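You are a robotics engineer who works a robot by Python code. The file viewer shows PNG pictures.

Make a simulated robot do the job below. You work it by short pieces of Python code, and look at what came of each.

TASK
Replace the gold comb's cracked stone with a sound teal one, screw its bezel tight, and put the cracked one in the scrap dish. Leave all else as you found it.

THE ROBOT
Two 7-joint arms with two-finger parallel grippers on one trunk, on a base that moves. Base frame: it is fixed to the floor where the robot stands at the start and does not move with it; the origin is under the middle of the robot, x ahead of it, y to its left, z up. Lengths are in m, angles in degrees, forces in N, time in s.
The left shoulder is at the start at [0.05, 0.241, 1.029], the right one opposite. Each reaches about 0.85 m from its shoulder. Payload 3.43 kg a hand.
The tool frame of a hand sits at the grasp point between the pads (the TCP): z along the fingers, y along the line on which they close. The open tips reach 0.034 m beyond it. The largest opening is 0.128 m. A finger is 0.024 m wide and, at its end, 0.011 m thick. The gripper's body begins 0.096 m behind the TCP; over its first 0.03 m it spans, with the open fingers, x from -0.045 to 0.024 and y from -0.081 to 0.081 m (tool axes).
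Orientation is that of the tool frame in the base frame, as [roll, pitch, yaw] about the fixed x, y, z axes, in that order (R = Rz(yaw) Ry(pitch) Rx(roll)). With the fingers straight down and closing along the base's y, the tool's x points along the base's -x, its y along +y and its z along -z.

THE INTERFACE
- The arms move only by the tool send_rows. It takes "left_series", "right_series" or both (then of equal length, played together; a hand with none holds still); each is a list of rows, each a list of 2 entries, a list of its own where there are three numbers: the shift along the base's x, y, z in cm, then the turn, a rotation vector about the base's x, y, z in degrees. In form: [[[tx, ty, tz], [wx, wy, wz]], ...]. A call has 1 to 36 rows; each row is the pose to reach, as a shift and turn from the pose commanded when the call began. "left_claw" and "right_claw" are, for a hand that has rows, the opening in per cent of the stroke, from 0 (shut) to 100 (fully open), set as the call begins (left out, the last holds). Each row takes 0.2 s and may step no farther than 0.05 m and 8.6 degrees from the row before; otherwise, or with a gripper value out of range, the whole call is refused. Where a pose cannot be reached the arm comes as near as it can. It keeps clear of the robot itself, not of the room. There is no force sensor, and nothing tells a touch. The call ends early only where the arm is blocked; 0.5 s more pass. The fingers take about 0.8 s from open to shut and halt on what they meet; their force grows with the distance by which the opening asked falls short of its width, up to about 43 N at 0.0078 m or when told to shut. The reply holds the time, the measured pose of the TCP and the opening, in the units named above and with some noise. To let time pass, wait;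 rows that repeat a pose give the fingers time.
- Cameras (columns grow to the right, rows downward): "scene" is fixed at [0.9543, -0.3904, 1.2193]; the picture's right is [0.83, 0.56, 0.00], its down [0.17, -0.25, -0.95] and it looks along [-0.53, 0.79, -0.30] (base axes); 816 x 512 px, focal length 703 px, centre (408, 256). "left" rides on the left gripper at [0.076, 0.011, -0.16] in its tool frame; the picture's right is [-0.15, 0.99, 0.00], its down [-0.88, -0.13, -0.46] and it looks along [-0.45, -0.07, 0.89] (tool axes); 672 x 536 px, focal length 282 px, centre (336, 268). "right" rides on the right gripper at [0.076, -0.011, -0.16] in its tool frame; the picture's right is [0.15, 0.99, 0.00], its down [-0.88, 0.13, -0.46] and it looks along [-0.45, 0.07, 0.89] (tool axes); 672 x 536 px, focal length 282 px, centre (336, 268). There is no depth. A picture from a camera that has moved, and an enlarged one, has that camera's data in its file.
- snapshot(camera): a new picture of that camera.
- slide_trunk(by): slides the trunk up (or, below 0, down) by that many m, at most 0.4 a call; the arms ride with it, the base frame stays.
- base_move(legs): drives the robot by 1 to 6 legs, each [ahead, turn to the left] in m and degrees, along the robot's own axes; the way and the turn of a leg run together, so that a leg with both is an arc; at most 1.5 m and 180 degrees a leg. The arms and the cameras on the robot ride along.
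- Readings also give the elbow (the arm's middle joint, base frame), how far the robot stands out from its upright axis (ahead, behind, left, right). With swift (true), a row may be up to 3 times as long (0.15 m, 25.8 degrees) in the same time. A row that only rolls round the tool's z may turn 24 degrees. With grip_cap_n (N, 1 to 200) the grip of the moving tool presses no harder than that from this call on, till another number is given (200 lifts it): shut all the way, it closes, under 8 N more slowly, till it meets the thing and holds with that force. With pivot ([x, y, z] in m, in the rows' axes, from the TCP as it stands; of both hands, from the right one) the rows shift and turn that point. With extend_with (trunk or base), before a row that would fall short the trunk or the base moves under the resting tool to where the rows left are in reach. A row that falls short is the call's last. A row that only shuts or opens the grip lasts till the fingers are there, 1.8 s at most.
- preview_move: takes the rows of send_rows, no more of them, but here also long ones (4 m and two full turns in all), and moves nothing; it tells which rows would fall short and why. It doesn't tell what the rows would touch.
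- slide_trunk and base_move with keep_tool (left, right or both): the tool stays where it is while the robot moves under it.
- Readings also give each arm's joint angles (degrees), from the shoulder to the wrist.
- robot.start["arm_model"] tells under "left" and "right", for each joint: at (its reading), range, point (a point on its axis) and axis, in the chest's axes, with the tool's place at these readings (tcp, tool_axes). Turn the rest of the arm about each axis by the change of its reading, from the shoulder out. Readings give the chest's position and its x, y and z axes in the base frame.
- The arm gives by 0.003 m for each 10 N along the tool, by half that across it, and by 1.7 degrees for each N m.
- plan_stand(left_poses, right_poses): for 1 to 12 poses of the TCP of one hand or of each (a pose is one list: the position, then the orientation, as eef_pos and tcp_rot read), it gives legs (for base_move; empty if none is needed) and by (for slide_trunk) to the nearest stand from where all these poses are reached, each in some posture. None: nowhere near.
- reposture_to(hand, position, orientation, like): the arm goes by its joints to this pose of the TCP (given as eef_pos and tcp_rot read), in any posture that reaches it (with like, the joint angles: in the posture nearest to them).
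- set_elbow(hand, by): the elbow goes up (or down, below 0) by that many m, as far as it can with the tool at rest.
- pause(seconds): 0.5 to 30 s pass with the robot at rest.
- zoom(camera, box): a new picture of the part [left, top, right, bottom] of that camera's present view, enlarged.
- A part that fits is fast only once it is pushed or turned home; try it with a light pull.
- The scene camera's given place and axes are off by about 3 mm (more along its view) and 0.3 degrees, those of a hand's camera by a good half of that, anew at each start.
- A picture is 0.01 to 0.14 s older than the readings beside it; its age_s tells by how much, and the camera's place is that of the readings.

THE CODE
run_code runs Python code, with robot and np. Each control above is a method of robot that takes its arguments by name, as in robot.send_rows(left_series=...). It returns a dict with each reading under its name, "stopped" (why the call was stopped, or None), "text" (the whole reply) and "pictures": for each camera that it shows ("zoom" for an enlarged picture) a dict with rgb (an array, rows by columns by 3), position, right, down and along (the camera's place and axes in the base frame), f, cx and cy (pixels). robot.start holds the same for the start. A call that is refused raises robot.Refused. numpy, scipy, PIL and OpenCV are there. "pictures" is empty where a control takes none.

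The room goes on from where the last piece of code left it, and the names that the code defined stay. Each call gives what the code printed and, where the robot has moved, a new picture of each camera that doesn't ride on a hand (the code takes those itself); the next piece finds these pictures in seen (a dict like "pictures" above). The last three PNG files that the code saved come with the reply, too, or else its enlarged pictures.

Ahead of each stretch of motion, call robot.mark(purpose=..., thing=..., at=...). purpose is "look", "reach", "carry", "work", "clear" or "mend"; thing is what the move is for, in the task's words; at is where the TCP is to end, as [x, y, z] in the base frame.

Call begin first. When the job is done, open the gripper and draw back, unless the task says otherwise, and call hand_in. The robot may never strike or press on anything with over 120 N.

Request:
begin()

```text
The code runs in /workdir/runs/start0.
time_s: 0.0
left_eef_pos: [0.448, 0.4438, 1.0004]
left_tcp_rot: [-180.0, 0.0, -179.9]
left_finger_gap: 0.1283
left_joint angles: [-26.7, 127.2, 32.6, 80.2, 122.2, -95.6, 10.8]
left_elbow: [0.1516, 0.4826, 1.1981]
right_eef_pos: [0.3026, 0.0311, 1.0283]
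right_tcp_rot: [-180.0, 0.0, 180.0]
right_finger_gap: 0.1279
right_joint angles: [107.3, 2.0, -62.2, 95.4, -68.0, 115.2, -77.4]
right_elbow: [0.3447, -0.2323, 1.1319]
trunk travel left (down, up): [-0.2, 0.201]
robot x, y, heading: [0.0044, -0.0004, 0.2]
stands out: [0.494, 0.28, 0.551, 0.302]
chest position: [-0.0004, -0.0001, 1.0276]
chest axes: [[1.0, 0.0, 0.0], [0.0, 1.0, 0.0], [0.0, 0.0, 1.0]]
at 0 s; pictures: scene
```

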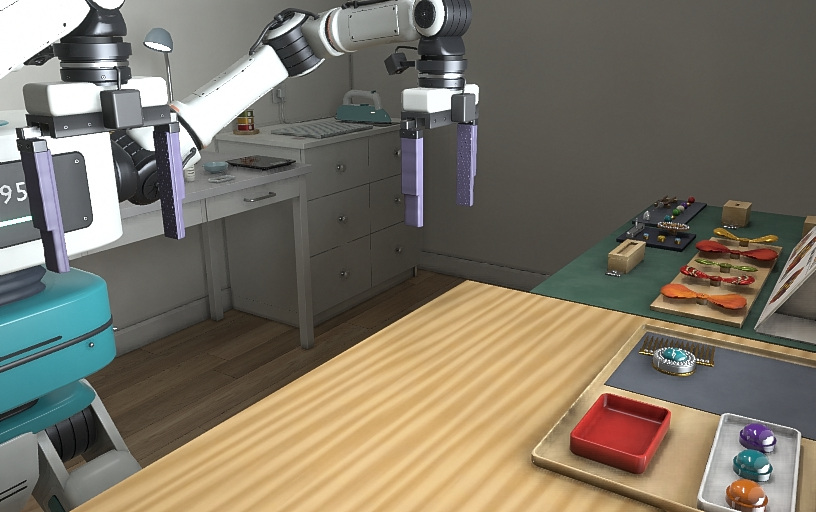

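```python
from PIL import Image
print(robot.start.keys())
print(robot.start['arm_model'])
def sv(p,name):
    Image.fromarray(np.asarray(p['rgb']).astype(np.uint8)).save(name)
L=robot.snapshot(camera='left'); R=robot.snapshot(camera='right')
print(L['text']); 
sv(L['pictures']['left'],'l.png'); sv(R['pictures']['right'],'r.png')
z=robot.zoom(camera='scene',box=[580,300,816,512]); sv(z['pictures']['zoom'],'z.png')
print({k:v for k,v in z['pictures']['zoom'].items() if k!='rgb'})
```

```text
dict_keys(['stopped', 'text', 'time_s', 'left_eef_pos', 'left_tcp_rot', 'left_finger_gap', 'left_joint angles', 'left_elbow', 'right_eef_pos', 'right_tcp_rot', 'right_finger_gap', 'right_joint angles', 'right_elbow', 'trunk travel left (down, up)', 'robot x, y, heading', 'stands out', 'chest position', 'chest axes', 'pictures', 'arm_model'])
{'left': {'at': [-26.68, 127.16, 32.62, 80.19, 122.22, -95.58, 10.77], 'range': [[-66.0, 170.0], [-23.0, 147.0], [-147.0, 147.0], [2.0, 144.0], [-164.0, 164.0], [-115.0, 115.0], [-172.0, 172.0]], 'point': [[0.05, 0.1767, 0.0], [0.05, 0.2411, 0.0], [0.0752, 0.3153, 0.0502], [0.153, 0.4817, 0.1674], [0.249, 0.4807, 0.1874], [0.4485, 0.443, 0.2073], [0.4485, 0.443, 0.1523]], 'axis': [[0.0, -1.0, 0.0], [0.8935, 0.0, -0.449], [-0.2712, -0.7969, -0.5398], [0.1802, 0.5088, -0.8418], [-0.9779, 0.185, -0.0976], [-0.1858, -0.9826, -0.0002], [-0.0004, -0.0002, 1.0]], 'slides': [False, False, False, False, False, False, False], 'tcp': [0.4486, 0.443, -0.0287], 'tool_axes': [[-1.0, -0.001, -0.0004], [-0.001, 1.0, 0.0002], [0.0004, 0.0002, -1.0]]}, 'right': {'at': [107.27, 2.03, -62.18, 95.37, -68.04, 115.16, -77.38], 'range': [[-66.0, 170.0], [-23.0, 147.0], [-147.0, 147.0], [2.0, 144.0], [-164.0, 164.0], [-115.0, 115.0], [-172.0, 172.0]], 'point': [[0.05, -0.1768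, 0.0], [0.05, -0.2412, 0.0], [0.1388, -0.2445, 0.0276], [0.3437, -0.2345, 0.1011], [0.3435, -0.1487, 0.1487], [0.3032, 0.0315, 0.2354], [0.3032, 0.0315, 0.1804]], 'axis': [[0.0, -1.0, 0.0], [0.2969, 0.0, -0.9549], [0.9543, -0.0355, 0.2967], [-0.2784, -0.4664, 0.8396], [-0.1975, 0.8833, 0.4252], [-0.9759, -0.2184, 0.0005], [-0.0005, -0.0001, -1.0]], 'slides': [False, False, False, False, False, False, False], 'tcp': [0.3031, 0.0314, -0.0006], 'tool_axes': [[-1.0, 0.0, 0.0005], [0.0, 1.0, -0.0001], [-0.0005, -0.0001, -1.0]]}}
taken
{'position': array([ 0.9543, -0.3904,  1.2193]), 'right': array([0.8297, 0.5583, 0.    ]), 'down': array([ 0.1695, -0.2519, -0.9528]), 'along': array([-0.5319,  0.7905, -0.3036]), 'f': 1698.7, 'cx': -169.4, 'cy': -106.3, 'age_s': 0.041}
at 0 s; pictures: l.png, r.png, z.png
```

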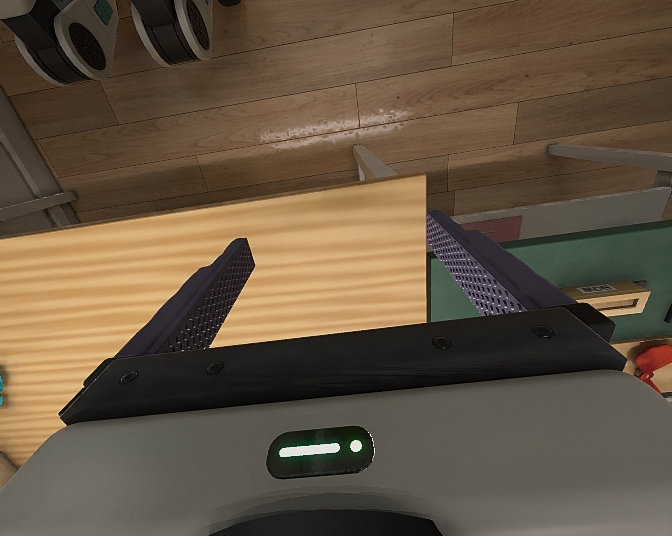

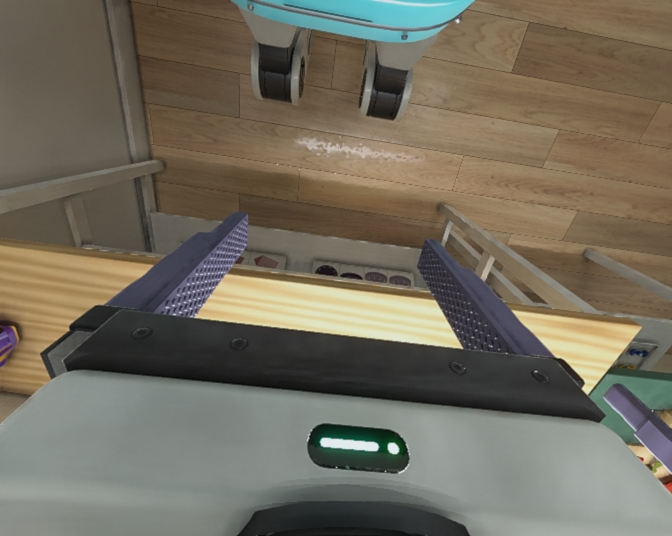

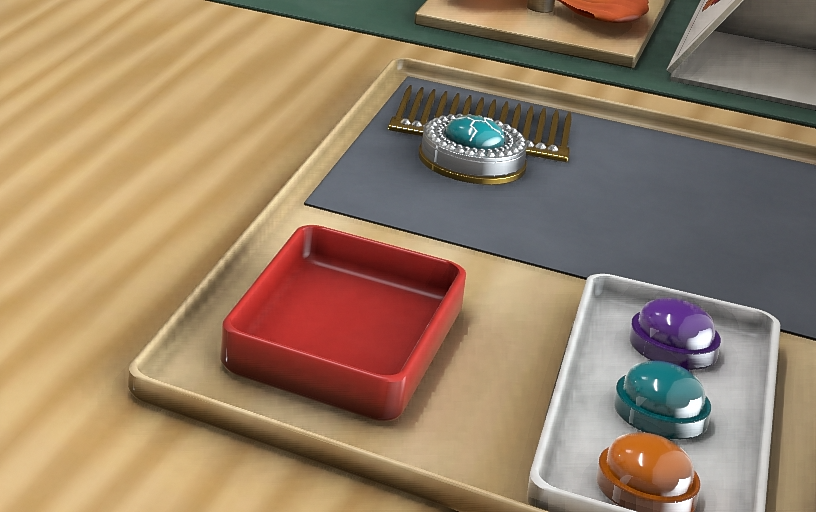

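```python
z1=robot.zoom(camera='scene',box=[620,320,740,395]); sv(z1['pictures']['zoom'],'z1.png')
z2=robot.zoom(camera='scene',box=[680,410,816,512]); sv(z2['pictures']['zoom'],'z2.png')
z3=robot.zoom(camera='scene',box=[590,180,816,350]); sv(z3['pictures']['zoom'],'z3.png')
```

```text
at 0 s; pictures: z1.png, z2.png, z3.png
```

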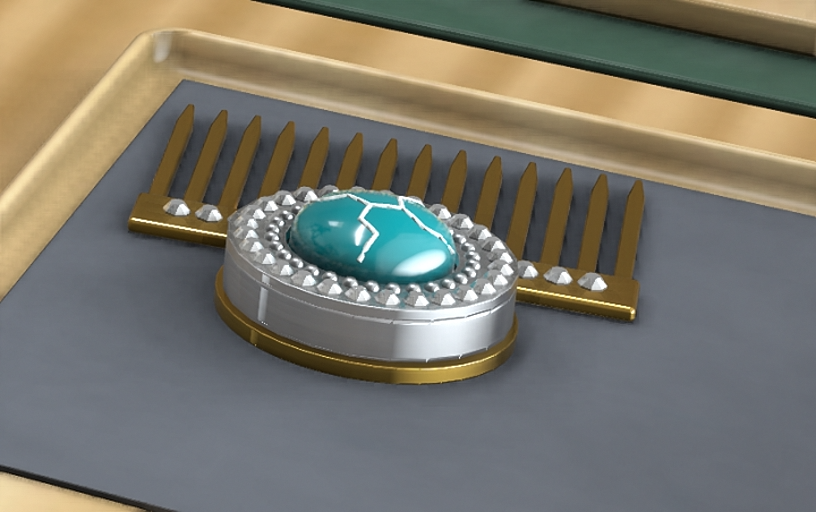

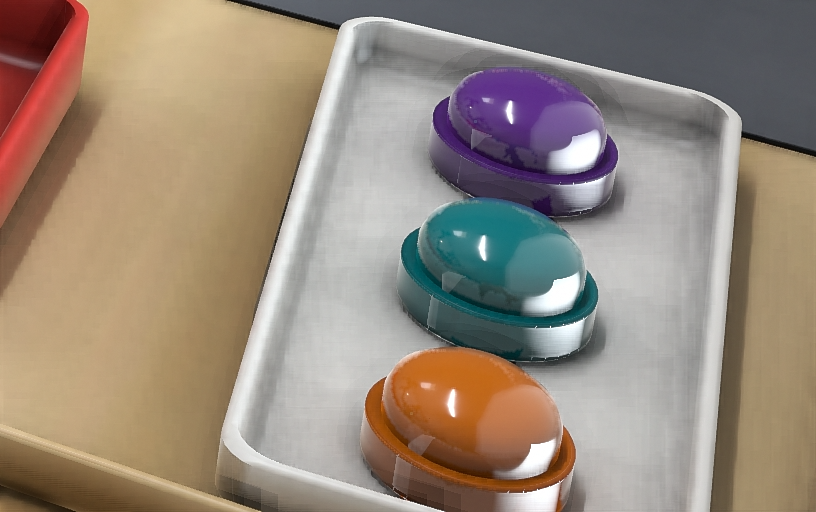

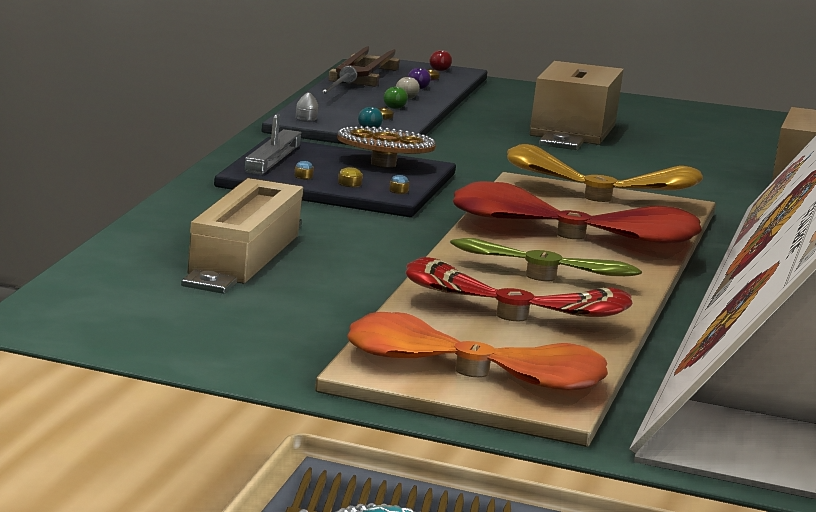

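```python
def ray(p,u,v):
    d=np.array(p['along'])+np.array(p['right'])*(u-p['cx'])/p['f']+np.array(p['down'])*(v-p['cy'])/p['f']
    return np.array(p['position']),d/np.linalg.norm(d)
def tri(*rs):
    A=np.zeros((3,3));b=np.zeros(3)
    for o,d in rs:
        M=np.eye(3)-np.outer(d,d);A+=M;b+=M@o
    x=np.linalg.solve(A,b)
    return x,[float(np.linalg.norm(np.cross(x-o,d))) for o,d in rs]
def onz(p,u,v,z):
    o,d=ray(p,u,v);return o+d*(z-o[2])/d[2]
def proj(p,x):
    r=np.array(x)-p['position'];zz=r@p['along']
    return np.array([p['cx']+p['f']*(r@p['right'])/zz,p['cy']+p['f']*(r@p['down'])/zz])
np.set_printoptions(precision=4,suppress=True)
S0=robot.start['pictures']['scene'];L0=L['pictures']['left'];R0=R['pictures']['right']
print(tri(ray(S0,467,280),ray(L0,426,175),ray(R0,643,326)))
print(tri(ray(S0,467,280),ray(L0,426,175)))
a=robot.zoom(camera='scene',box=[430,255,566,340]);sv(a['pictures']['zoom'],'a.png')
b=robot.zoom(camera='left',box=[0,330,112,420]);sv(b['pictures']['zoom'],'b.png')
c=robot.zoom(camera='right',box=[0,290,112,380]);sv(c['pictures']['zoom'],'c.png')
```

```text
(array([0.4377, 0.5451, 0.8352]), [0.00432098126947638, 0.0011526364493226928, 0.005089849129489207])
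(array([0.4376, 0.5458, 0.8391]), [0.0009148234889826414, 0.0009148234889825185])
at 0 s; pictures: a.png, b.png, c.png
```

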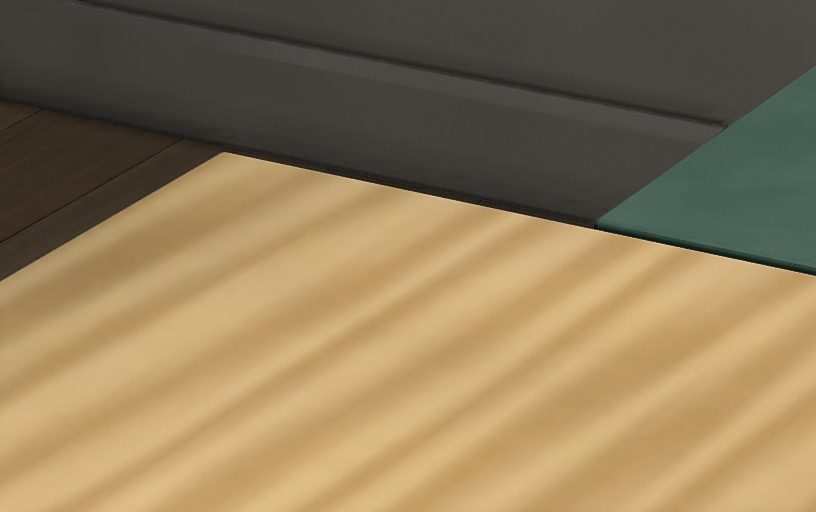

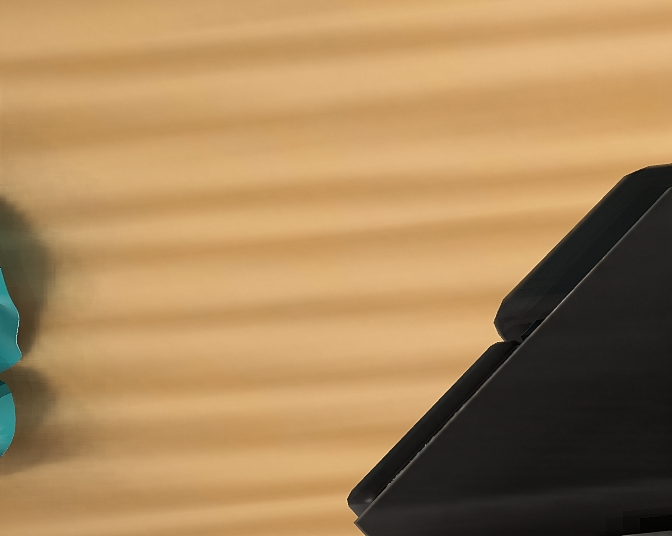

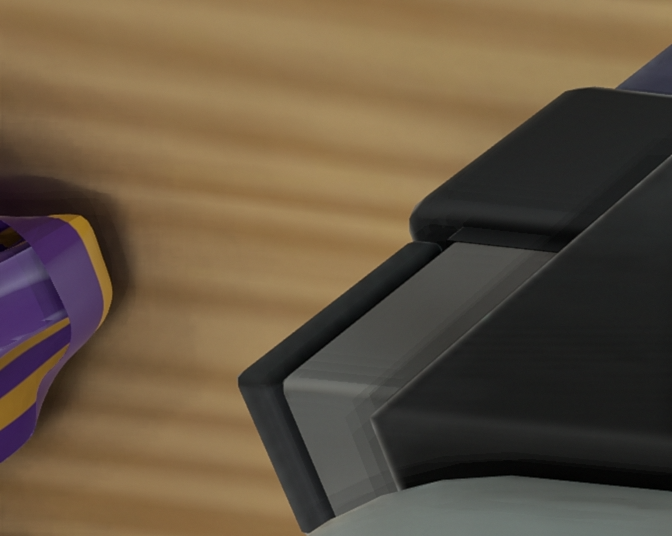

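```python
import cv2
def topdown(p,z,x0,x1,y0,y1,res=0.0005):
    # image up = +x, left = +y
    xs=np.arange(x1,x0,-res);ys=np.arange(y1,y0,-res)
    X,Y=np.meshgrid(xs,ys,indexing='ij')
    P=np.stack([X,Y,np.full_like(X,z)],-1)-p['position']
    zz=P@p['along'];u=p['cx']+p['f']*(P@p['right'])/zz;v=p['cy']+p['f']*(P@p['down'])/zz
    u[zz<=0]=-10
    return cv2.remap(np.asarray(p['rgb']).astype(np.uint8),u.astype(np.float32),v.astype(np.float32),cv2.INTER_LINEAR)
Z=z['pictures']['zoom'];Z1=z1['pictures']['zoom'];Z2=z2['pictures']['zoom']
h=0.838
for n,p,uv in [('tray near-left corner',Z,(130,390)),('tray far-left',Z,(398,66)),('mat c1',Z,(305,205)),('mat c2',Z,(408,77)),('bezel base',Z,(473,160)),('dish',Z,(345,345)),('teal',Z,(663,412)),('purple',Z,(675,343)),('orange',Z,(648,486)),('comb l',Z,(388,130)),('comb r',Z,(568,162))]:
    print(n,onz(p,*uv,h),onz(p,*uv,h+0.006))
print('teal thing',onz(L0,2,385,h+0.01),'purple thing',onz(R0,8,343,h+0.01))
for uv in [(467,280),(75,510),(816,345)]: print(onz(S0,*uv,h))
Image.fromarray(topdown(S0,h+0.005,0.4,1.0,-0.1,0.6,0.001)).save('td.png')
```

```text
tray near-left corner [0.7341 0.1438 0.838 ] [0.7375 0.1354 0.844 ]
tray far-left [0.728 0.516 0.838] [0.7315 0.5017 0.844 ]
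mat c1 [0.7397 0.3274 0.838 ] [0.7431 0.3161 0.844 ]
mat c2 [0.737  0.5038 0.838 ] [0.7404 0.4897 0.844 ]
bezel base [0.793  0.4195 0.838 ] [0.7956 0.4068 0.844 ]
dish [0.7929 0.221  0.838 ] [0.7955 0.2113 0.844 ]
teal [0.9071 0.243  0.838 ] [0.9078 0.233  0.844 ]
purple [0.9031 0.2968 0.838 ] [0.9039 0.286  0.844 ]
orange [0.9102 0.1921 0.838 ] [0.9109 0.1829 0.844 ]
comb l [0.7479 0.4302 0.838 ] [0.7512 0.4173 0.844 ]
comb r [0.8326 0.4435 0.838 ] [0.8345 0.4304 0.844 ]
teal thing [ 0.6598 -0.1216  0.848 ] purple thing [ 0.6023 -0.4409  0.848 ]
[0.4364 0.5498 0.838 ]
[ 0.4459 -0.1342  0.838 ]
[0.9281 0.5827 0.838 ]
at 0 s; pictures: td.png
```

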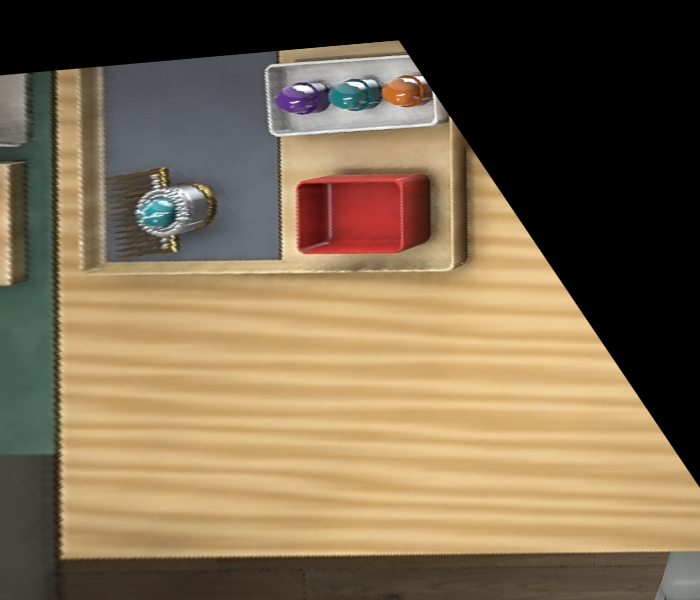

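```python
print('wheel fronts R',onz(R0,278,100,0.1),onz(R0,385,118,0.1))
print('wheel fronts L',onz(L0,80,82,0.1),onz(L0,175,66,0.1))
print('tri wheel',tri(ray(R0,385,118),ray(L0,175,66)),tri(ray(R0,278,100),ray(L0,80,82)))
for zz in (0.7,0.8,0.85,0.9): print('waist',zz,onz(R0,350,36,zz), proj(S0,onz(R0,350,36,zz)))
print('leg foot L',onz(L0,358,146,0),'R',onz(R0,443,205,0))
print('green leg foot L',onz(L0,549,148,0),'R',onz(R0,588,252,0))
print('left desk leg',onz(S0,308,348,0))
print('right leg',onz(R0,160,165,0),onz(L0,72,195,0))
print('shelf corner',[onz(R0,150,212,q) for q in (0.1,0.2,0.3)])
print(robot.plan_stand(right_poses=[[0.795,0.40,0.88,180,0,180]]))
print(robot.plan_stand(right_poses=[[0.795,0.40,0.88,180,0,180],[0.908,0.233,0.88,180,0,180]]))
print(robot.plan_stand(left_poses=[[0.795,0.40,0.88,180,0,180],[0.908,0.233,0.88,180,0,180]]))
a=robot.zoom(camera='right',box=[140,0,560,300]);sv(a['pictures']['zoom'],'a.png')
b=robot.zoom(camera='scene',box=[0,130,400,512]);sv(b['pictures']['zoom'],'b.png')
```

```text
wheel fronts R [ 0.1845 -0.18    0.1   ] [0.1843 0.1829 0.1   ]
wheel fronts L [ 0.1393 -0.3278  0.1   ] [ 0.1437 -0.0142  0.1   ]
tri wheel (array([0.2055, 0.1318, 0.425 ]), [0.00864910823874483, 0.008649108238744855]) (array([ 0.1963, -0.1315,  0.3653]), [0.001450971543176042, 0.00145097154317594])
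waist 0.7 [0.1184 0.0239 0.7   ] [ 58.3358 444.1666]
waist 0.8 [0.1408 0.0233 0.8   ] [ 55.8779 380.8333]
waist 0.85 [0.152  0.0229 0.85  ] [ 54.5578 346.8178]
waist 0.9 [0.1632 0.0226 0.9   ] [ 53.1708 311.0777]
leg foot L [0.46   0.5264 0.    ] R [0.4631 0.5142 0.    ]
green leg foot L [0.5729 1.2431 0.    ] R [0.5757 1.2417 0.    ]
left desk leg [-0.833   1.5406  0.    ]
right leg [ 0.4726 -0.6515  0.    ] [ 0.4724 -0.6495  0.    ]
shelf corner [array([ 0.6377, -0.6573,  0.1   ]), array([ 0.5999, -0.5949,  0.2   ]), array([ 0.5621, -0.5325,  0.3   ])]
{'stopped': None, 'text': 'legs: [[0.0, 33.7], [0.2704, 0.0], [0.0, 26.3]]\nby: 0.0', 'legs': [[0.0, 33.7], [0.2704, 0.0], [0.0, 26.3]], 'by': 0.0, 'pictures': {}}
{'stopped': None, 'text': 'legs: [[0.0, 33.7], [0.2704, 0.0], [0.0, 26.3]]\nby: 0.0', 'legs': [[0.0, 33.7], [0.2704, 0.0], [0.0, 26.3]], 'by': 0.0, 'pictures': {}}
{'stopped': None, 'text': 'legs: [[0.225, 0.0], [0.0, -60.0]]\nby: 0.0', 'legs': [[0.225, 0.0], [0.0, -60.0]], 'by': 0.0, 'pictures': {}}
at 0 s; pictures: scene, a.png, b.png
```

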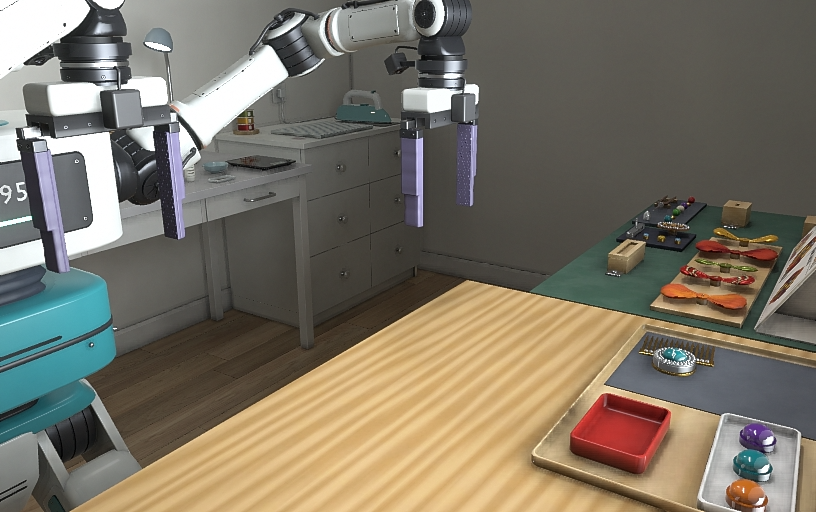

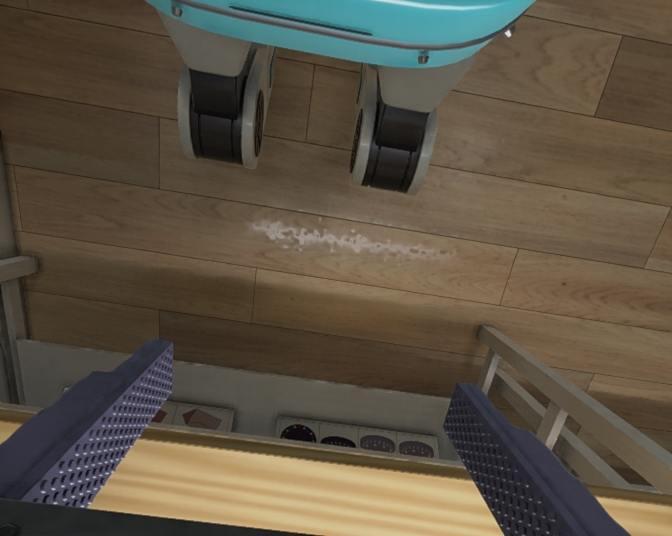

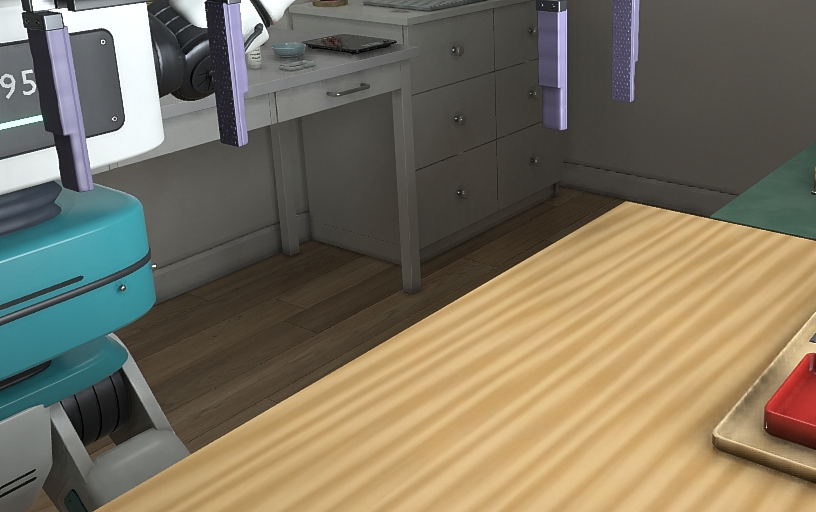

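```python
A_=a['pictures']['zoom'];B_=b['pictures']['zoom']
print('bolt front-left',tri(ray(A_,424,57),ray(B_,122,288)))
print('bolt side',tri(ray(A_,510,32),ray(B_,154,266)))
pb=tri(ray(A_,424,57),ray(B_,122,288))[0]
print('bolt front-right',onz(A_,177,11,pb[2]))
for uv in [(200,32),(250,45),(300,55),(350,62),(400,67),(440,65),(480,48),(510,22)]: print(uv,onz(A_,*uv,pb[2]))
def on_x(p,u,v,x):
    o,d=ray(p,u,v);return o+d*(x-o[0])/d[0]
print('waist bottom/top',on_x(B_,122,335,pb[0]),on_x(B_,122,195,pb[0]-0.01), on_x(B_,110,372,0.1))
t1=topdown(Z1,0.858,0.745,0.845,0.35,0.48,0.0002)
t2=topdown(Z2,0.852,0.86,0.96,0.15,0.31,0.0002)
Image.fromarray(t1).save('a.png');Image.fromarray(t2).save('b.png')
```

```text
bolt front-left (array([0.1387, 0.0775, 0.8282]), [0.0001687255674880299, 0.00016872556748789722])
bolt side (array([0.1194, 0.1263, 0.8293]), [0.00030433522959080305, 0.0003043352295908294])
bolt front-right [ 0.1391 -0.0759  0.8282]
(200, 32) [ 0.147  -0.0618  0.8282]
(250, 45) [ 0.1488 -0.0309  0.8282]
(300, 55) [0.1491 0.0005 0.8282]
(350, 62) [0.148  0.0322 0.8282]
(400, 67) [0.1458 0.0639 0.8282]
(440, 65) [0.1411 0.0886 0.8282]
(480, 48) [0.1293 0.111  0.8282]
(510, 22) [0.1146 0.1253 0.8282]
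waist bottom/top [0.1387 0.0701 0.7803] [0.1287 0.097  0.9169] [0.1    0.0733 0.7252]
at 0 s; pictures: a.png, b.png
```

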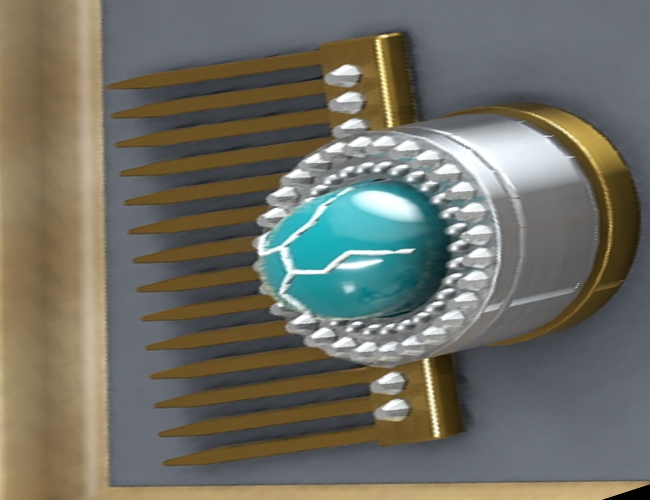

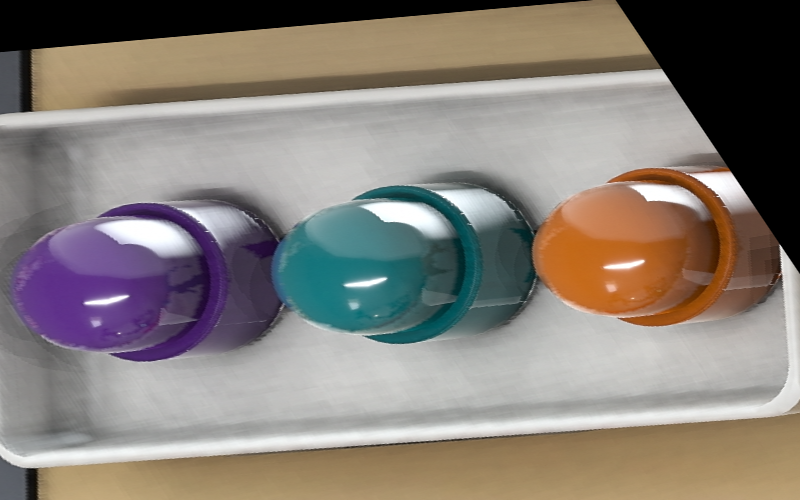

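```python
from scipy.spatial.transform import Rotation as Rot
from scipy.optimize import least_squares
AM=robot.start['arm_model']
def fk(hand,q,full=False):
    m=AM[hand];Rm=np.eye(3);t=np.zeros(3);pts=[]
    for i in range(7):
        ax=np.array(m['axis'][i]);ax=ax/np.linalg.norm(ax);p=np.array(m['point'][i])
        pts.append(Rm@p+t)
        Ri=Rot.from_rotvec(ax*np.radians(q[i]-m['at'][i])).as_matrix()
        t=t+Rm@(p-Ri@p);Rm=Rm@Ri
    P=Rm@np.array(m['tcp'])+t;T=Rm@np.array(m['tool_axes']).T
    return (P,T,pts) if full else (P,T)
def ik(hand,P,T,stand,q0,w=0.0,margin=3):
    x,y,hd,zc=stand;Rb=Rot.from_euler('z',hd,degrees=True).as_matrix()
    Pc=Rb.T@(np.array(P)-[x,y,zc]);Tc=Rb.T@T
    rg=np.array(AM[hand]['range']);lo=rg[:,0]+margin;hi=rg[:,1]-margin
    q0=np.clip(q0,lo+0.01,hi-0.01)
    def f(q):
        p,t=fk(hand,q)
        return np.r_[(p-Pc)*100,Rot.from_matrix(t@Tc.T).as_rotvec()*20,(q-q0)*1e-4]
    r=least_squares(f,q0,bounds=(lo,hi),max_nfev=60)
    p,t,pts=fk(hand,r.x,True)
    return r.x,np.linalg.norm(p-Pc),np.degrees(np.linalg.norm(Rot.from_matrix(t@Tc.T).as_rotvec())),[Rb@u+[x,y,zc] for u in pts]
def frame(zdir,ydir):
    zd=np.array(zdir,float);zd/=np.linalg.norm(zd);yd=np.array(ydir,float);yd-=zd*(yd@zd);yd/=np.linalg.norm(yd)
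    return np.stack([np.cross(yd,zd),yd,zd],1)
def down(yaw):  # yaw 0 = start pose (tool x to -x, y to +y)
    return Rot.from_euler('z',yaw,degrees=True).as_matrix()@np.diag([-1.,1,-1])
ca=np.radians(9);sx=np.array([np.cos(ca),np.sin(ca),0]);sy=np.array([-np.sin(ca),np.cos(ca),0])
def holdT(th,up=True):
    zd=-sy*np.sin(np.radians(th))-np.array([0,0,1])*np.cos(np.radians(th))
    T=frame(zd,sx)
    if (T[2,0]>0)!=up: T=frame(zd,-sx)
    return T
qL=np.array(AM['left']['at']);qR=np.array(AM['right']['at'])
for stand in [(0.25,0.25,15,1.09),(0.25,0.25,20,1.09),(0.25,0.27,10,1.09),(0.25,0.27,20,1.09),(0.24,0.27,20,1.03)]:
    print(stand)
    for n,P,T in [('bezel',[0.795,0.40,0.885],down(0)),('stone',[0.908,0.233,0.88],down(90)),('dish',[0.795,0.21,0.89],down(0))]:
        q,e,er,pts=ik('right',P,T,stand,qR);print(' R',n,q.round(0),round(e,4),round(er,1),pts[3].round(3))
    for up in (True,False):
        T=holdT(58,up);P=np.array([0.79,0.43,0.85])-T[:,2]*0.034
        q,e,er,pts=ik('left',P,T,stand,qL);print(' L',up,q.round(0),round(e,4),round(er,1),pts[3].round(3),pts[5].round(3))
```

```text
(0.25, 0.25, 15, 1.09)
 R bezel [  91.   -1.  -86.   49.  -92.   94. -115.] 0.0 0.0 [0.653 0.136 1.099]
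 R stone [ 123.   19. -142.   94.  -90.   44. -169.] 0.0436 31.1 [0.634 0.013 1.237]
 R dish [  88.   34.  -80.   87.  -92.   98. -113.] 0.0 0.0 [ 0.66  -0.055  1.083]
 L True [-63. 144.  45.  93. 161. -34.  99.] 0.0521 18.8 [0.421 0.722 1.195] [0.67  0.613 1.067]
 L False [-63. 144.  45.  93. 161. -34. -81.] 0.0521 18.8 [0.421 0.722 1.195] [0.67  0.613 1.067]
(0.25, 0.25, 20, 1.09)
 R bezel [  91.    8.  -85.   59.  -92.   95. -109.] 0.0 0.0 [0.679 0.124 1.095]
 R stone [ 125.   25. -144.   97.  -90.   47. -169.] 0.0417 29.5 [0.651 0.011 1.239]
 R dish [  83.   42.  -74.   93.  -95.  102. -111.] 0.0 0.0 [ 0.673 -0.058  1.066]
 L True [-63. 144.  48.  97. 161. -30.  98.] 0.0799 20.4 [0.379 0.735 1.196] [0.629 0.625 1.069]
 L False [-63. 144.  48.  97. 161. -30. -82.] 0.0799 20.5 [0.379 0.735 1.196] [0.629 0.625 1.069]
(0.25, 0.27, 10, 1.09)
 R bezel [  92.   -6.  -86.   45.  -91.   94. -119.] 0.0 0.0 [0.633 0.148 1.101]
 R stone [ 123.   13. -144.   93.  -91.   39. -169.] 0.0454 32.9 [0.612 0.028 1.241]
 R dish [  88.   30.  -81.   82.  -92.   98. -118.] 0.0 0.0 [ 0.64  -0.044  1.085]
 L True [-63. 142.  44.  92. 161. -35. 100.] 0.0353 17.0 [0.456 0.732 1.193] [0.698 0.611 1.061]
 L False [-63. 142.  44.  92. 161. -35. -80.] 0.0353 17.0 [0.456 0.732 1.193] [0.698 0.611 1.061]
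(0.25, 0.27, 20, 1.09)
 R bezel [  90.   12.  -84.   64.  -92.   96. -108.] 0.0 0.0 [0.684 0.122 1.093]
 R stone [ 125.   28. -144.   99.  -92.   48. -169.] 0.0423 29.7 [0.65  0.016 1.237]
 R dish [  83.   45.  -74.   95.  -94.  102. -112.] 0.0 0.0 [ 0.667 -0.056  1.067]
 L True [-63. 144.  48.  99. 161. -27.  99.] 0.0861 20.0 [0.379 0.755 1.196] [0.623 0.634 1.068]
 L False [-63. 144.  48.  99. 161. -27. -81.] 0.0861 20.0 [0.379 0.755 1.196] [0.623 0.634 1.068]
(0.24, 0.27, 20, 1.03)
 R bezel [  96.   10.  -82.   58.  -90.  101. -111.] 0.0 0.0 [0.67  0.133 1.064]
 R stone [ 129.   30. -139.   99.  -90.   55. -169.] 0.0491 33.5 [0.629 0.001 1.19 ]
 R dish [  91.   44.  -75.   90.  -89.  106. -114.] 0.0 0.0 [ 0.661 -0.046  1.041]
 L True [-63. 144.  54.  94. 161. -34. 102.] 0.0713 18.2 [0.37  0.754 1.138] [0.631 0.638 1.044]
 L False [-63. 144.  54.  94. 161. -34. -78.] 0.0713 18.2 [0.37  0.754 1.138] [0.631 0.638 1.044]
at 0 s; pictures: none, as the robot has not moved
```

```python
import time
def rodr(ax,a):
    K=np.array([[0,-ax[2],ax[1]],[ax[2],0,-ax[0]],[-ax[1],ax[0],0]]);return np.eye(3)+np.sin(a)*K+(1-np.cos(a))*K@K
MOD={}
for hnd in ('left','right'):
    m=AM[hnd];MOD[hnd]=dict(ax=[np.array(a)/np.linalg.norm(a) for a in m['axis']],p=[np.array(a) for a in m['point']],at=np.array(m['at']),tcp=np.array(m['tcp']),T=Rot.from_matrix(np.array(m['tool_axes']).T).as_matrix(),rg=np.array(m['range']))
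def fkj(hand,q):
    m=MOD[hand];Rm=np.eye(3);t=np.zeros(3);pts=[];axs=[]
    for i in range(7):
        p=m['p'][i];pts.append(Rm@p+t);axs.append(Rm@m['ax'][i])
        Ri=rodr(m['ax'][i],np.radians(q[i]-m['at'][i]));t=t+Rm@(p-Ri@p);Rm=Rm@Ri
    P=Rm@m['tcp']+t;T=Rm@m['T'];pts=np.array(pts);axs=np.array(axs)
    J=np.r_[np.cross(axs,P-pts).T,axs.T]
    return P,T,pts,J
def ik2(hand,P,T,stand,q0,margin=3,it=60):
    x,y,hd,zc=stand;Rb=Rot.from_euler('z',hd,degrees=True).as_matrix()
    Pc=Rb.T@(np.array(P)-[x,y,zc]);Tc=Rb.T@T
    rg=MOD[hand]['rg'];lo=rg[:,0]+margin;hi=rg[:,1]-margin;q=np.clip(np.array(q0,float),lo,hi)
    W=np.array([1,1,1,.25,.25,.25])
    for k in range(it):
        p,t,pts,J=fkj(hand,q)
        e=np.r_[Pc-p,Rot.from_matrix(Tc@t.T).as_rotvec()]*W
        if np.linalg.norm(e)<1e-5: break
        Jw=J*W[:,None]
        for _ in range(3):
            dq=Jw.T@np.linalg.solve(Jw@Jw.T+(1e-5+0.05*e@e)*np.eye(6),e)
            bad=((q<=lo+1e-6)&(dq<0))|((q>=hi-1e-6)&(dq>0))
            if not bad.any(): break
            Jw=Jw.copy();Jw[:,bad]=0
        dq=np.degrees(dq);s=min(1,20/max(1e-9,abs(dq).max()));q=np.clip(q+dq*s,lo,hi)
    p,t,pts,J=fkj(hand,q)
    return q,np.linalg.norm(p-Pc),np.degrees(np.linalg.norm(Rot.from_matrix(t@Tc.T).as_rotvec())),pts@Rb.T+[x,y,zc]
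rng=np.random.default_rng(0)
def allik(hand,P,T,stand,n=30):
    rg=MOD[hand]['rg'];out=[]
    for k in range(n):
        q,e,er,pts=ik2(hand,P,T,stand,rng.uniform(rg[:,0],rg[:,1]))
        if e<5e-4 and er<0.2: out.append((q,pts))
    return sorted(out,key=lambda s:s[0][0])
t0=time.time()
for stand in [(0.25,0.26,15,1.09),(0.25,0.26,10,1.06)]:
    print(stand)
    T=holdT(58,True);P=np.array([0.79,0.43,0.85])-T[:,2]*0.034
    for q,pts in allik('left',P,T,stand,40): print(' L',q.round(0),pts[3].round(3),pts[5].round(3))
print(time.time()-t0)
```

```text
(0.25, 0.26, 15, 1.09)
 L [  50.    5.   -6.   60. -112.  103.  -74.] [0.473 0.593 0.909] [0.754 0.656 0.993]
 L [  51.    6.   -9.   60.   72. -101.  106.] [0.47  0.601 0.91 ] [0.754 0.656 0.993]
 L [  51.    7.  -10.   60. -107.  101.  -73.] [0.47  0.604 0.911] [0.754 0.656 0.993]
 L [ 58.  21. -40.  60. -79.  84. -72.] [0.457 0.67  0.946] [0.754 0.656 0.993]
 L [ 65.  27. -58.  60. -64.  76. -75.] [0.456 0.694 0.978] [0.754 0.656 0.993]
 L [ 65.  27. -59.  60. 117. -76. 104.] [0.456 0.695 0.98 ] [0.754 0.656 0.993]
 L [ 66.  28. -62.  60. -61.  75. -76.] [0.456 0.698 0.985] [0.754 0.656 0.993]
 L [ 70.  29. -69.  60. 125. -72. 102.] [0.457 0.704 0.999] [0.754 0.656 0.993]
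 L [ 77.  31. -85.  60. -41.  66. -83.] [0.461 0.712 1.032] [0.754 0.656 0.993]
 L [ 81.  31. -92.  60. -34.  65. -86.] [0.464 0.713 1.046] [0.754 0.656 0.993]
 L [  89.   29. -108.   60.  161.  -61.   87.] [0.47  0.709 1.077] [0.754 0.656 0.993]
 L [ 102.   21. -140.   60.   15.   61. -110.] [0.491 0.678 1.136] [0.754 0.656 0.993]
 L [ 103.  -17.  143.   60.   96.   94. -133.] [0.542 0.504 1.142] [0.754 0.656 0.993]
 L [103. -17. 144.  60. -84. -94.  47.] [0.542 0.504 1.143] [0.754 0.656 0.993]
 L [ 103.   20. -144.   60. -160.  -62.   68.] [0.494 0.671 1.142] [0.754 0.656 0.993]
 L [ 103.  -17.  144.   60.   96.   94. -133.] [0.542 0.505 1.143] [0.754 0.656 0.993]
(0.25, 0.26, 10, 1.06)
 L [  48.   10.   -2.   70. -109.  106.  -67.] [0.486 0.598 0.871] [0.754 0.656 0.993]
 L [  48.    4.    6.   70.   62. -112.  111.] [0.493 0.572 0.869] [0.754 0.656 0.993]
 L [  48.    4.    6.   70.   62. -112.  111.] [0.494 0.572 0.869] [0.754 0.656 0.993]
 L [  48.    4.    6.   70.   62. -112.  110.] [0.494 0.571 0.869] [0.754 0.656 0.993]
 L [  49.   16.  -12.   70.   81. -100.  115.] [0.478 0.628 0.878] [0.754 0.656 0.993]
 L [ 50.  19. -17.  70. -94.  96. -65.] [0.474 0.643 0.884] [0.754 0.656 0.993]
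 L [ 50.  20. -18.  70. -94.  96. -65.] [0.474 0.645 0.885] [0.754 0.656 0.993]
 L [ 52.  25. -27.  70. -85.  90. -65.] [0.469 0.668 0.9  ] [0.754 0.656 0.993]
 L [ 55.  29. -36.  70. -78.  85. -66.] [0.465 0.687 0.916] [0.754 0.656 0.993]
 L [ 56.  30. -38.  70. 104. -84. 114.] [0.465 0.69  0.92 ] [0.754 0.656 0.993]
 L [ 56.  30. -38.  70. 104. -83. 114.] [0.464 0.691 0.921] [0.754 0.656 0.993]
 L [ 57.  31. -39.  70. -75.  83. -66.] [0.464 0.693 0.922] [0.754 0.656 0.993]
 L [ 65.  37. -58.  70. -61.  74. -70.] [0.462 0.718 0.96 ] [0.754 0.656 0.993]
 L [ 73.  40. -72.  70. -50.  68. -74.] [0.462 0.729 0.991] [0.754 0.656 0.993]
 L [ 81.  41. -88.  70. 142. -64. 101.] [0.465 0.734 1.023] [0.754 0.656 0.993]
 L [ 86.  41. -96.  70. 149. -61.  97.] [0.468 0.734 1.041] [0.754 0.656 0.993]
 L [  89.   40. -102.   70.  -26.   60.  -85.] [0.47  0.733 1.053] [0.754 0.656 0.993]
 L [  91.   40. -106.   70.  157.  -59.   93.] [0.471 0.732 1.061] [0.754 0.656 0.993]
 L [  93.   40. -108.   70.  159.  -59.   92.] [0.472 0.731 1.066] [0.754 0.656 0.993]
 L [  98.   38. -118.   70.  -12.   58.  -94.] [0.477 0.725 1.087] [0.754 0.656 0.993]
 L [ 100.   37. -121.   70.   -8.   57.  -95.] [0.478 0.722 1.094] [0.754 0.656 0.993]
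 L [ 105.   34. -133.   70.    3.   57. -102.] [0.485 0.71  1.116] [0.754 0.656 0.993]
 L [ 105.  -19.  133.   70.  -77. -102.   45.] [0.559 0.47  1.126] [0.754 0.656 0.993]
2.384244441986084
at 0 s; pictures: none, as the robot has not moved
```

```python
def sim(legs,s0):
    x,y,hd=s0;out=[]
    for d,a in legs:
        for k in range(50):
            hm=np.radians(hd+a/100);x+=d/50*np.cos(hm);y+=d/50*np.sin(hm);hd+=a/50;out.append((x,y,hd))
    return np.array(out)
s0=robot.start['robot x, y, heading'];goal=(0.245,0.26,18)
def mk(v): return [[v[0],v[1]],[v[2],goal[2]-s0[2]-v[1]]]
r=least_squares(lambda v:np.r_[sim(mk(v),s0)[-1,:2]-goal[:2],(v[0]-0.06)],[0.06,70,0.3])
legs=np.round(mk(r.x),3).tolist();print(legs)
pth=sim(legs,s0)
waist=np.array([(0.149,0),(0.147,0.06),(0.141,0.089),(0.129,0.111),(0.115,0.13),(0.0,0.15)]);waist=np.r_[waist,waist*[1,-1]]
knee=np.array([(0.24,0.08),(0.24,0.18),(0.24,-0.08),(0.24,-0.18)])
def tf(pts,s):
    c,s_=np.cos(np.radians(s[2])),np.sin(np.radians(s[2]));return pts@np.array([[c,s_],[-s_,c]])+s[:2]
print('waist max x',max(tf(waist,s)[:,0].max() for s in pth))
print('knee to leg',min(np.linalg.norm(tf(knee,s)-[0.455,0.50],axis=1).min() for s in pth),'knee max x',max(tf(knee,s)[:,0].max() for s in pth))
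stand=(*goal,1.088)
q=qR
for n,P,T in [('bezel',[0.795,0.40,0.885],down(0)),('stone',[0.908,0.233,0.88],down(-90)),('stone up',[0.908,0.233,0.93],down(-90)),('dish',[0.795,0.21,0.89],down(0))]:
    q,e,er,pts=ik2('right',P,T,stand,q);print(' R',n,q.round(0),round(e,4),round(er,1),pts[3].round(3))
T=holdT(58,True);P=np.array([0.79,0.43,0.85])-T[:,2]*0.034
print(ik2('left',P,T,stand,[77,31,-85,60,139,-66,97])[:3])
```

```text
[[0.06, 79.094], [0.315, -61.294]]
waist max x 0.4068986299101025
knee to leg 0.03750644068207539 knee max x 0.5291737715114428
 R bezel [  88.    6.  -79.   57.  -98.   98. -112.] 0.0 0.0 [0.666 0.131 1.082]
 R stone [  87.   22.  -76.   48. -100.   98.  -47.] 0.0 0.0 [0.678 0.043 1.079]
 R stone up [ 92.  21. -75.  46. -99. 102. -48.] 0.0 0.0 [0.677 0.05  1.105]
 R dish [  85.   40.  -76.   90.  -94.  101. -113.] 0.0 0.0 [ 0.661 -0.053  1.07 ]
(array([ 78.1104,  23.4626, -84.879 ,  52.3922, 139.3199, -69.7543,
        95.2214]), np.float64(4.533163796805327e-08), np.float64(9.332906920361114e-06))
at 0 s; pictures: none, as the robot has not moved
```

```python
def mk(v): return [[0.04,v[0]],[v[1],0],[0.16,goal[2]-s0[2]-v[0]]]
r=least_squares(lambda v:sim(mk(v),s0)[-1,:2]-goal[:2],[60,0.15])
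legs=np.round(mk(r.x),3).tolist();print(legs);pth=sim(legs,s0)
print('waist max x',max(tf(waist,s)[:,0].max() for s in pth),'knee to leg',min(np.linalg.norm(tf(knee,s)-[0.455,0.50],axis=1).min() for s in pth))
robot.mark(purpose='reach',thing='gold comb',at=[0.52,0.38,1.088])
o=robot.slide_trunk(by=0.06);print(o['text'])
o=robot.base_move(legs=legs);print(o['text'])
L=robot.snapshot(camera='left')['pictures']['left']; R=robot.snapshot(camera='right')['pictures']['right']
sv(L,'l.png');sv(R,'r.png')
```

```text
[[0.04, 59.131], [0.167, 0.0], [0.16, -41.331]]
waist max x 0.40662607674088025 knee to leg 0.03773266485526301
time_s: 1.3
left_eef_pos: [0.4493, 0.4436, 1.0587]
left_tcp_rot: [-180.0, 0.0, -179.9]
left_finger_gap: 0.1283
left_joint angles: [-26.6, 127.1, 32.4, 80.2, 122.3, -95.5, 10.7]
left_elbow: [0.1549, 0.4798, 1.2559]
right_eef_pos: [0.3031, 0.0314, 1.0887]
right_tcp_rot: [-180.0, 0.0, 180.0]
right_finger_gap: 0.1279
right_joint angles: [107.2, 2.1, -62.2, 95.4, -68.1, 115.2, -77.4]
right_elbow: [0.3427, -0.2375, 1.1897]
trunk travel left (down, up): [-0.26, 0.141]
robot x, y, heading: [0.0044, -0.0004, 0.2]
stands out: [0.494, 0.28, 0.551, 0.302]
chest position: [-0.0005, 0.0003, 1.0881]
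chest axes: [[1.0, 0.0, -0.0001], [0.0, 1.0, -0.0001], [0.0001, 0.0001, 1.0]]
time_s: 7.5
left_eef_pos: [0.5388, 0.8143, 1.0596]
left_tcp_rot: [-180.0, 0.0, -162.5]
left_finger_gap: 0.1283
left_joint angles: [-26.7, 127.3, 32.5, 80.1, 122.3, -95.5, 10.7]
left_elbow: [0.2447, 0.7644, 1.2577]
right_eef_pos: [0.5231, 0.3792, 1.0898]
right_tcp_rot: [-180.0, 0.0, -162.6]
right_finger_gap: 0.1279
right_joint angles: [107.2, 2.1, -62.1, 95.4, -68.1, 115.2, -77.4]
right_elbow: [0.6408, 0.1368, 1.1888]
trunk travel left (down, up): [-0.26, 0.141]
robot x, y, heading: [0.241, 0.2615, 17.3]
stands out: [0.494, 0.28, 0.55, 0.302]
chest position: [0.2427, 0.2591, 1.0894]
chest axes: [[0.9545, 0.2981, -0.0002], [-0.2981, 0.9545, 0.0], [0.0002, 0.0, 1.0]]
at 8 s; pictures: scene, l.png, r.png
```

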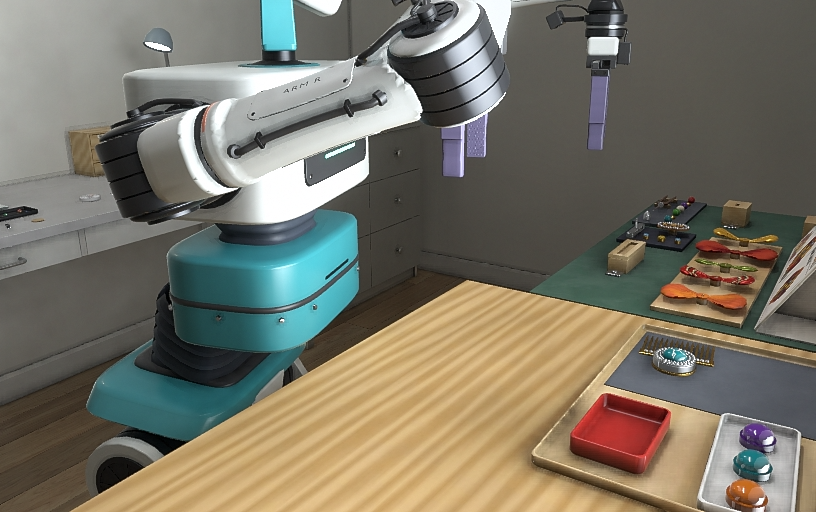

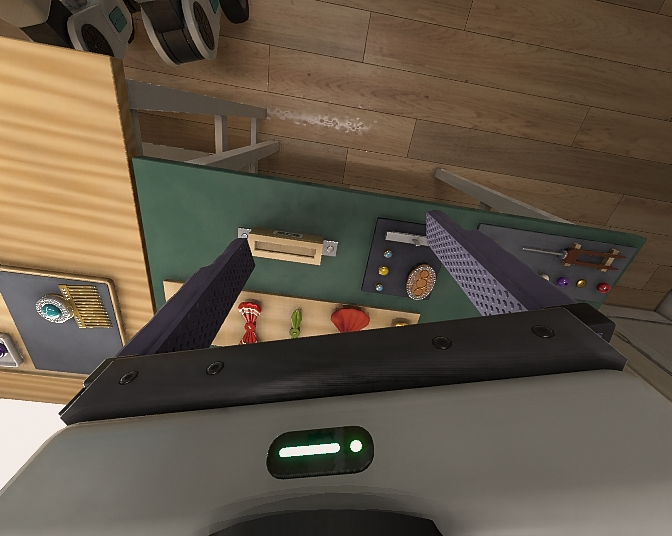

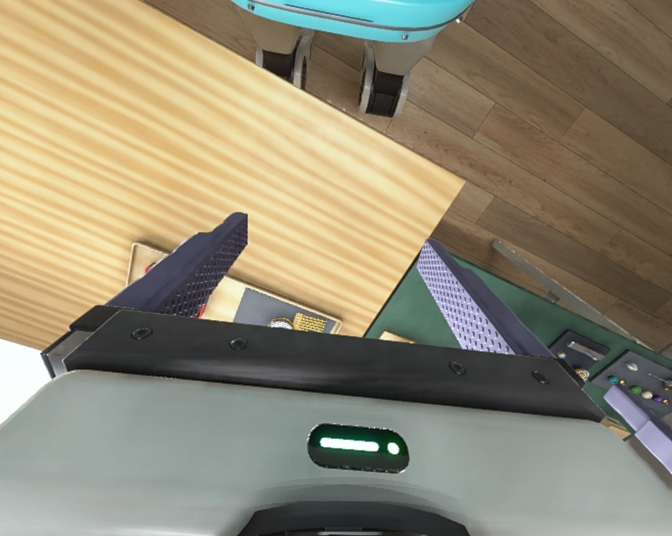

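```python
LZ=robot.zoom(camera='left',box=[0,255,140,367])['pictures']['zoom'];sv(LZ,'a.png')
LZ2=robot.zoom(camera='left',box=[0,290,170,426])['pictures']['zoom'];sv(LZ2,'b.png')
RZ=robot.zoom(camera='right',box=[230,260,350,356])['pictures']['zoom'];sv(RZ,'c.png')
```

```text
at 8 s; pictures: a.png, b.png, c.png
```

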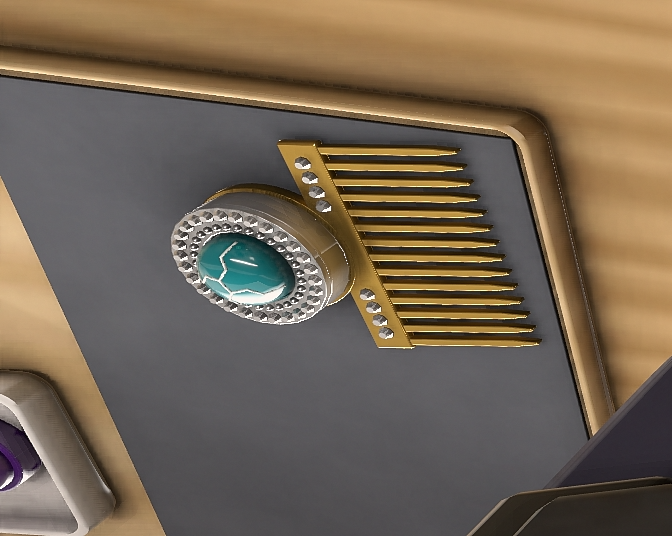

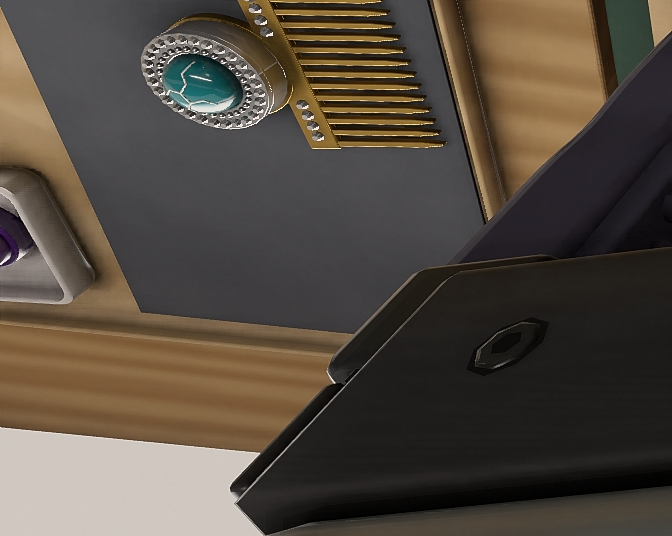

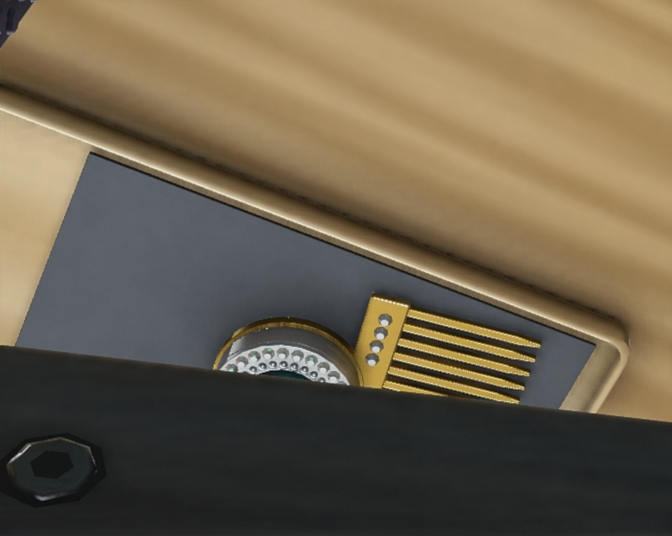

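```python
F={'spine n':[(Z1,129,221),(LZ,278,142),(RZ,373,295)],'spine f':[(Z1,636,310),(LZ,380,347)],
'tooth1':[(Z1,190,105),(LZ,460,151),(RZ,540,345)],'tooth14':[(Z1,640,179),(LZ,541,342)],
'stud1':[(Z1,176,203),(LZ,302,164),(RZ,385,320)],'stud8':[(Z1,593,277),(LZ,385,334)],
'mat':[(Z1,184,79),(LZ,513,138),(RZ,596,345)],'mat2':[(Z,305,204),(RZ,90,153)],
'stone top':[(Z1,372,203),(LZ,222,270)]}
for k,v in F.items():
    x,e=tri(*[ray(*a) for a in v]);print(k,x,np.round(e,4), tri(*[ray(*a) for a in v[:2]])[0])
print('mat far',onz(LZ2,141,312,0.845))
t1=topdown(LZ,0.846,0.72,0.86,0.35,0.52,0.0002);Image.fromarray(t1).save('a.png')
```

```text
spine n [0.7501 0.4132 0.8454] [0.0029 0.0004 0.0032] [0.7506 0.4149 0.8466]
spine f [0.8336 0.4263 0.847 ] [0.0017 0.0017] [0.8336 0.4263 0.847 ]
tooth1 [0.7451 0.4693 0.8451] [0.0034 0.0012 0.0036] [0.7451 0.4722 0.8465]
tooth14 [0.8228 0.4825 0.8469] [0.0018 0.0018] [0.8228 0.4825 0.8469]
stud1 [0.7561 0.4202 0.8474] [0.0032 0.0007 0.0035] [0.7566 0.4224 0.8487]
stud8 [0.8254 0.4314 0.8489] [0.0016 0.0016] [0.8254 0.4314 0.8489]
mat [0.739  0.486  0.8429] [0.0036 0.0009 0.0035] [0.7392 0.4884 0.8444]
mat2 [0.7405 0.3171 0.8421] [0.0025 0.0025] [0.7405 0.3171 0.8421]
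stone top [0.7922 0.4023 0.8653] [0.003 0.003] [0.7922 0.4023 0.8653]
mat far [0.9479 0.3203 0.845 ]
at 8 s; pictures: a.png
```

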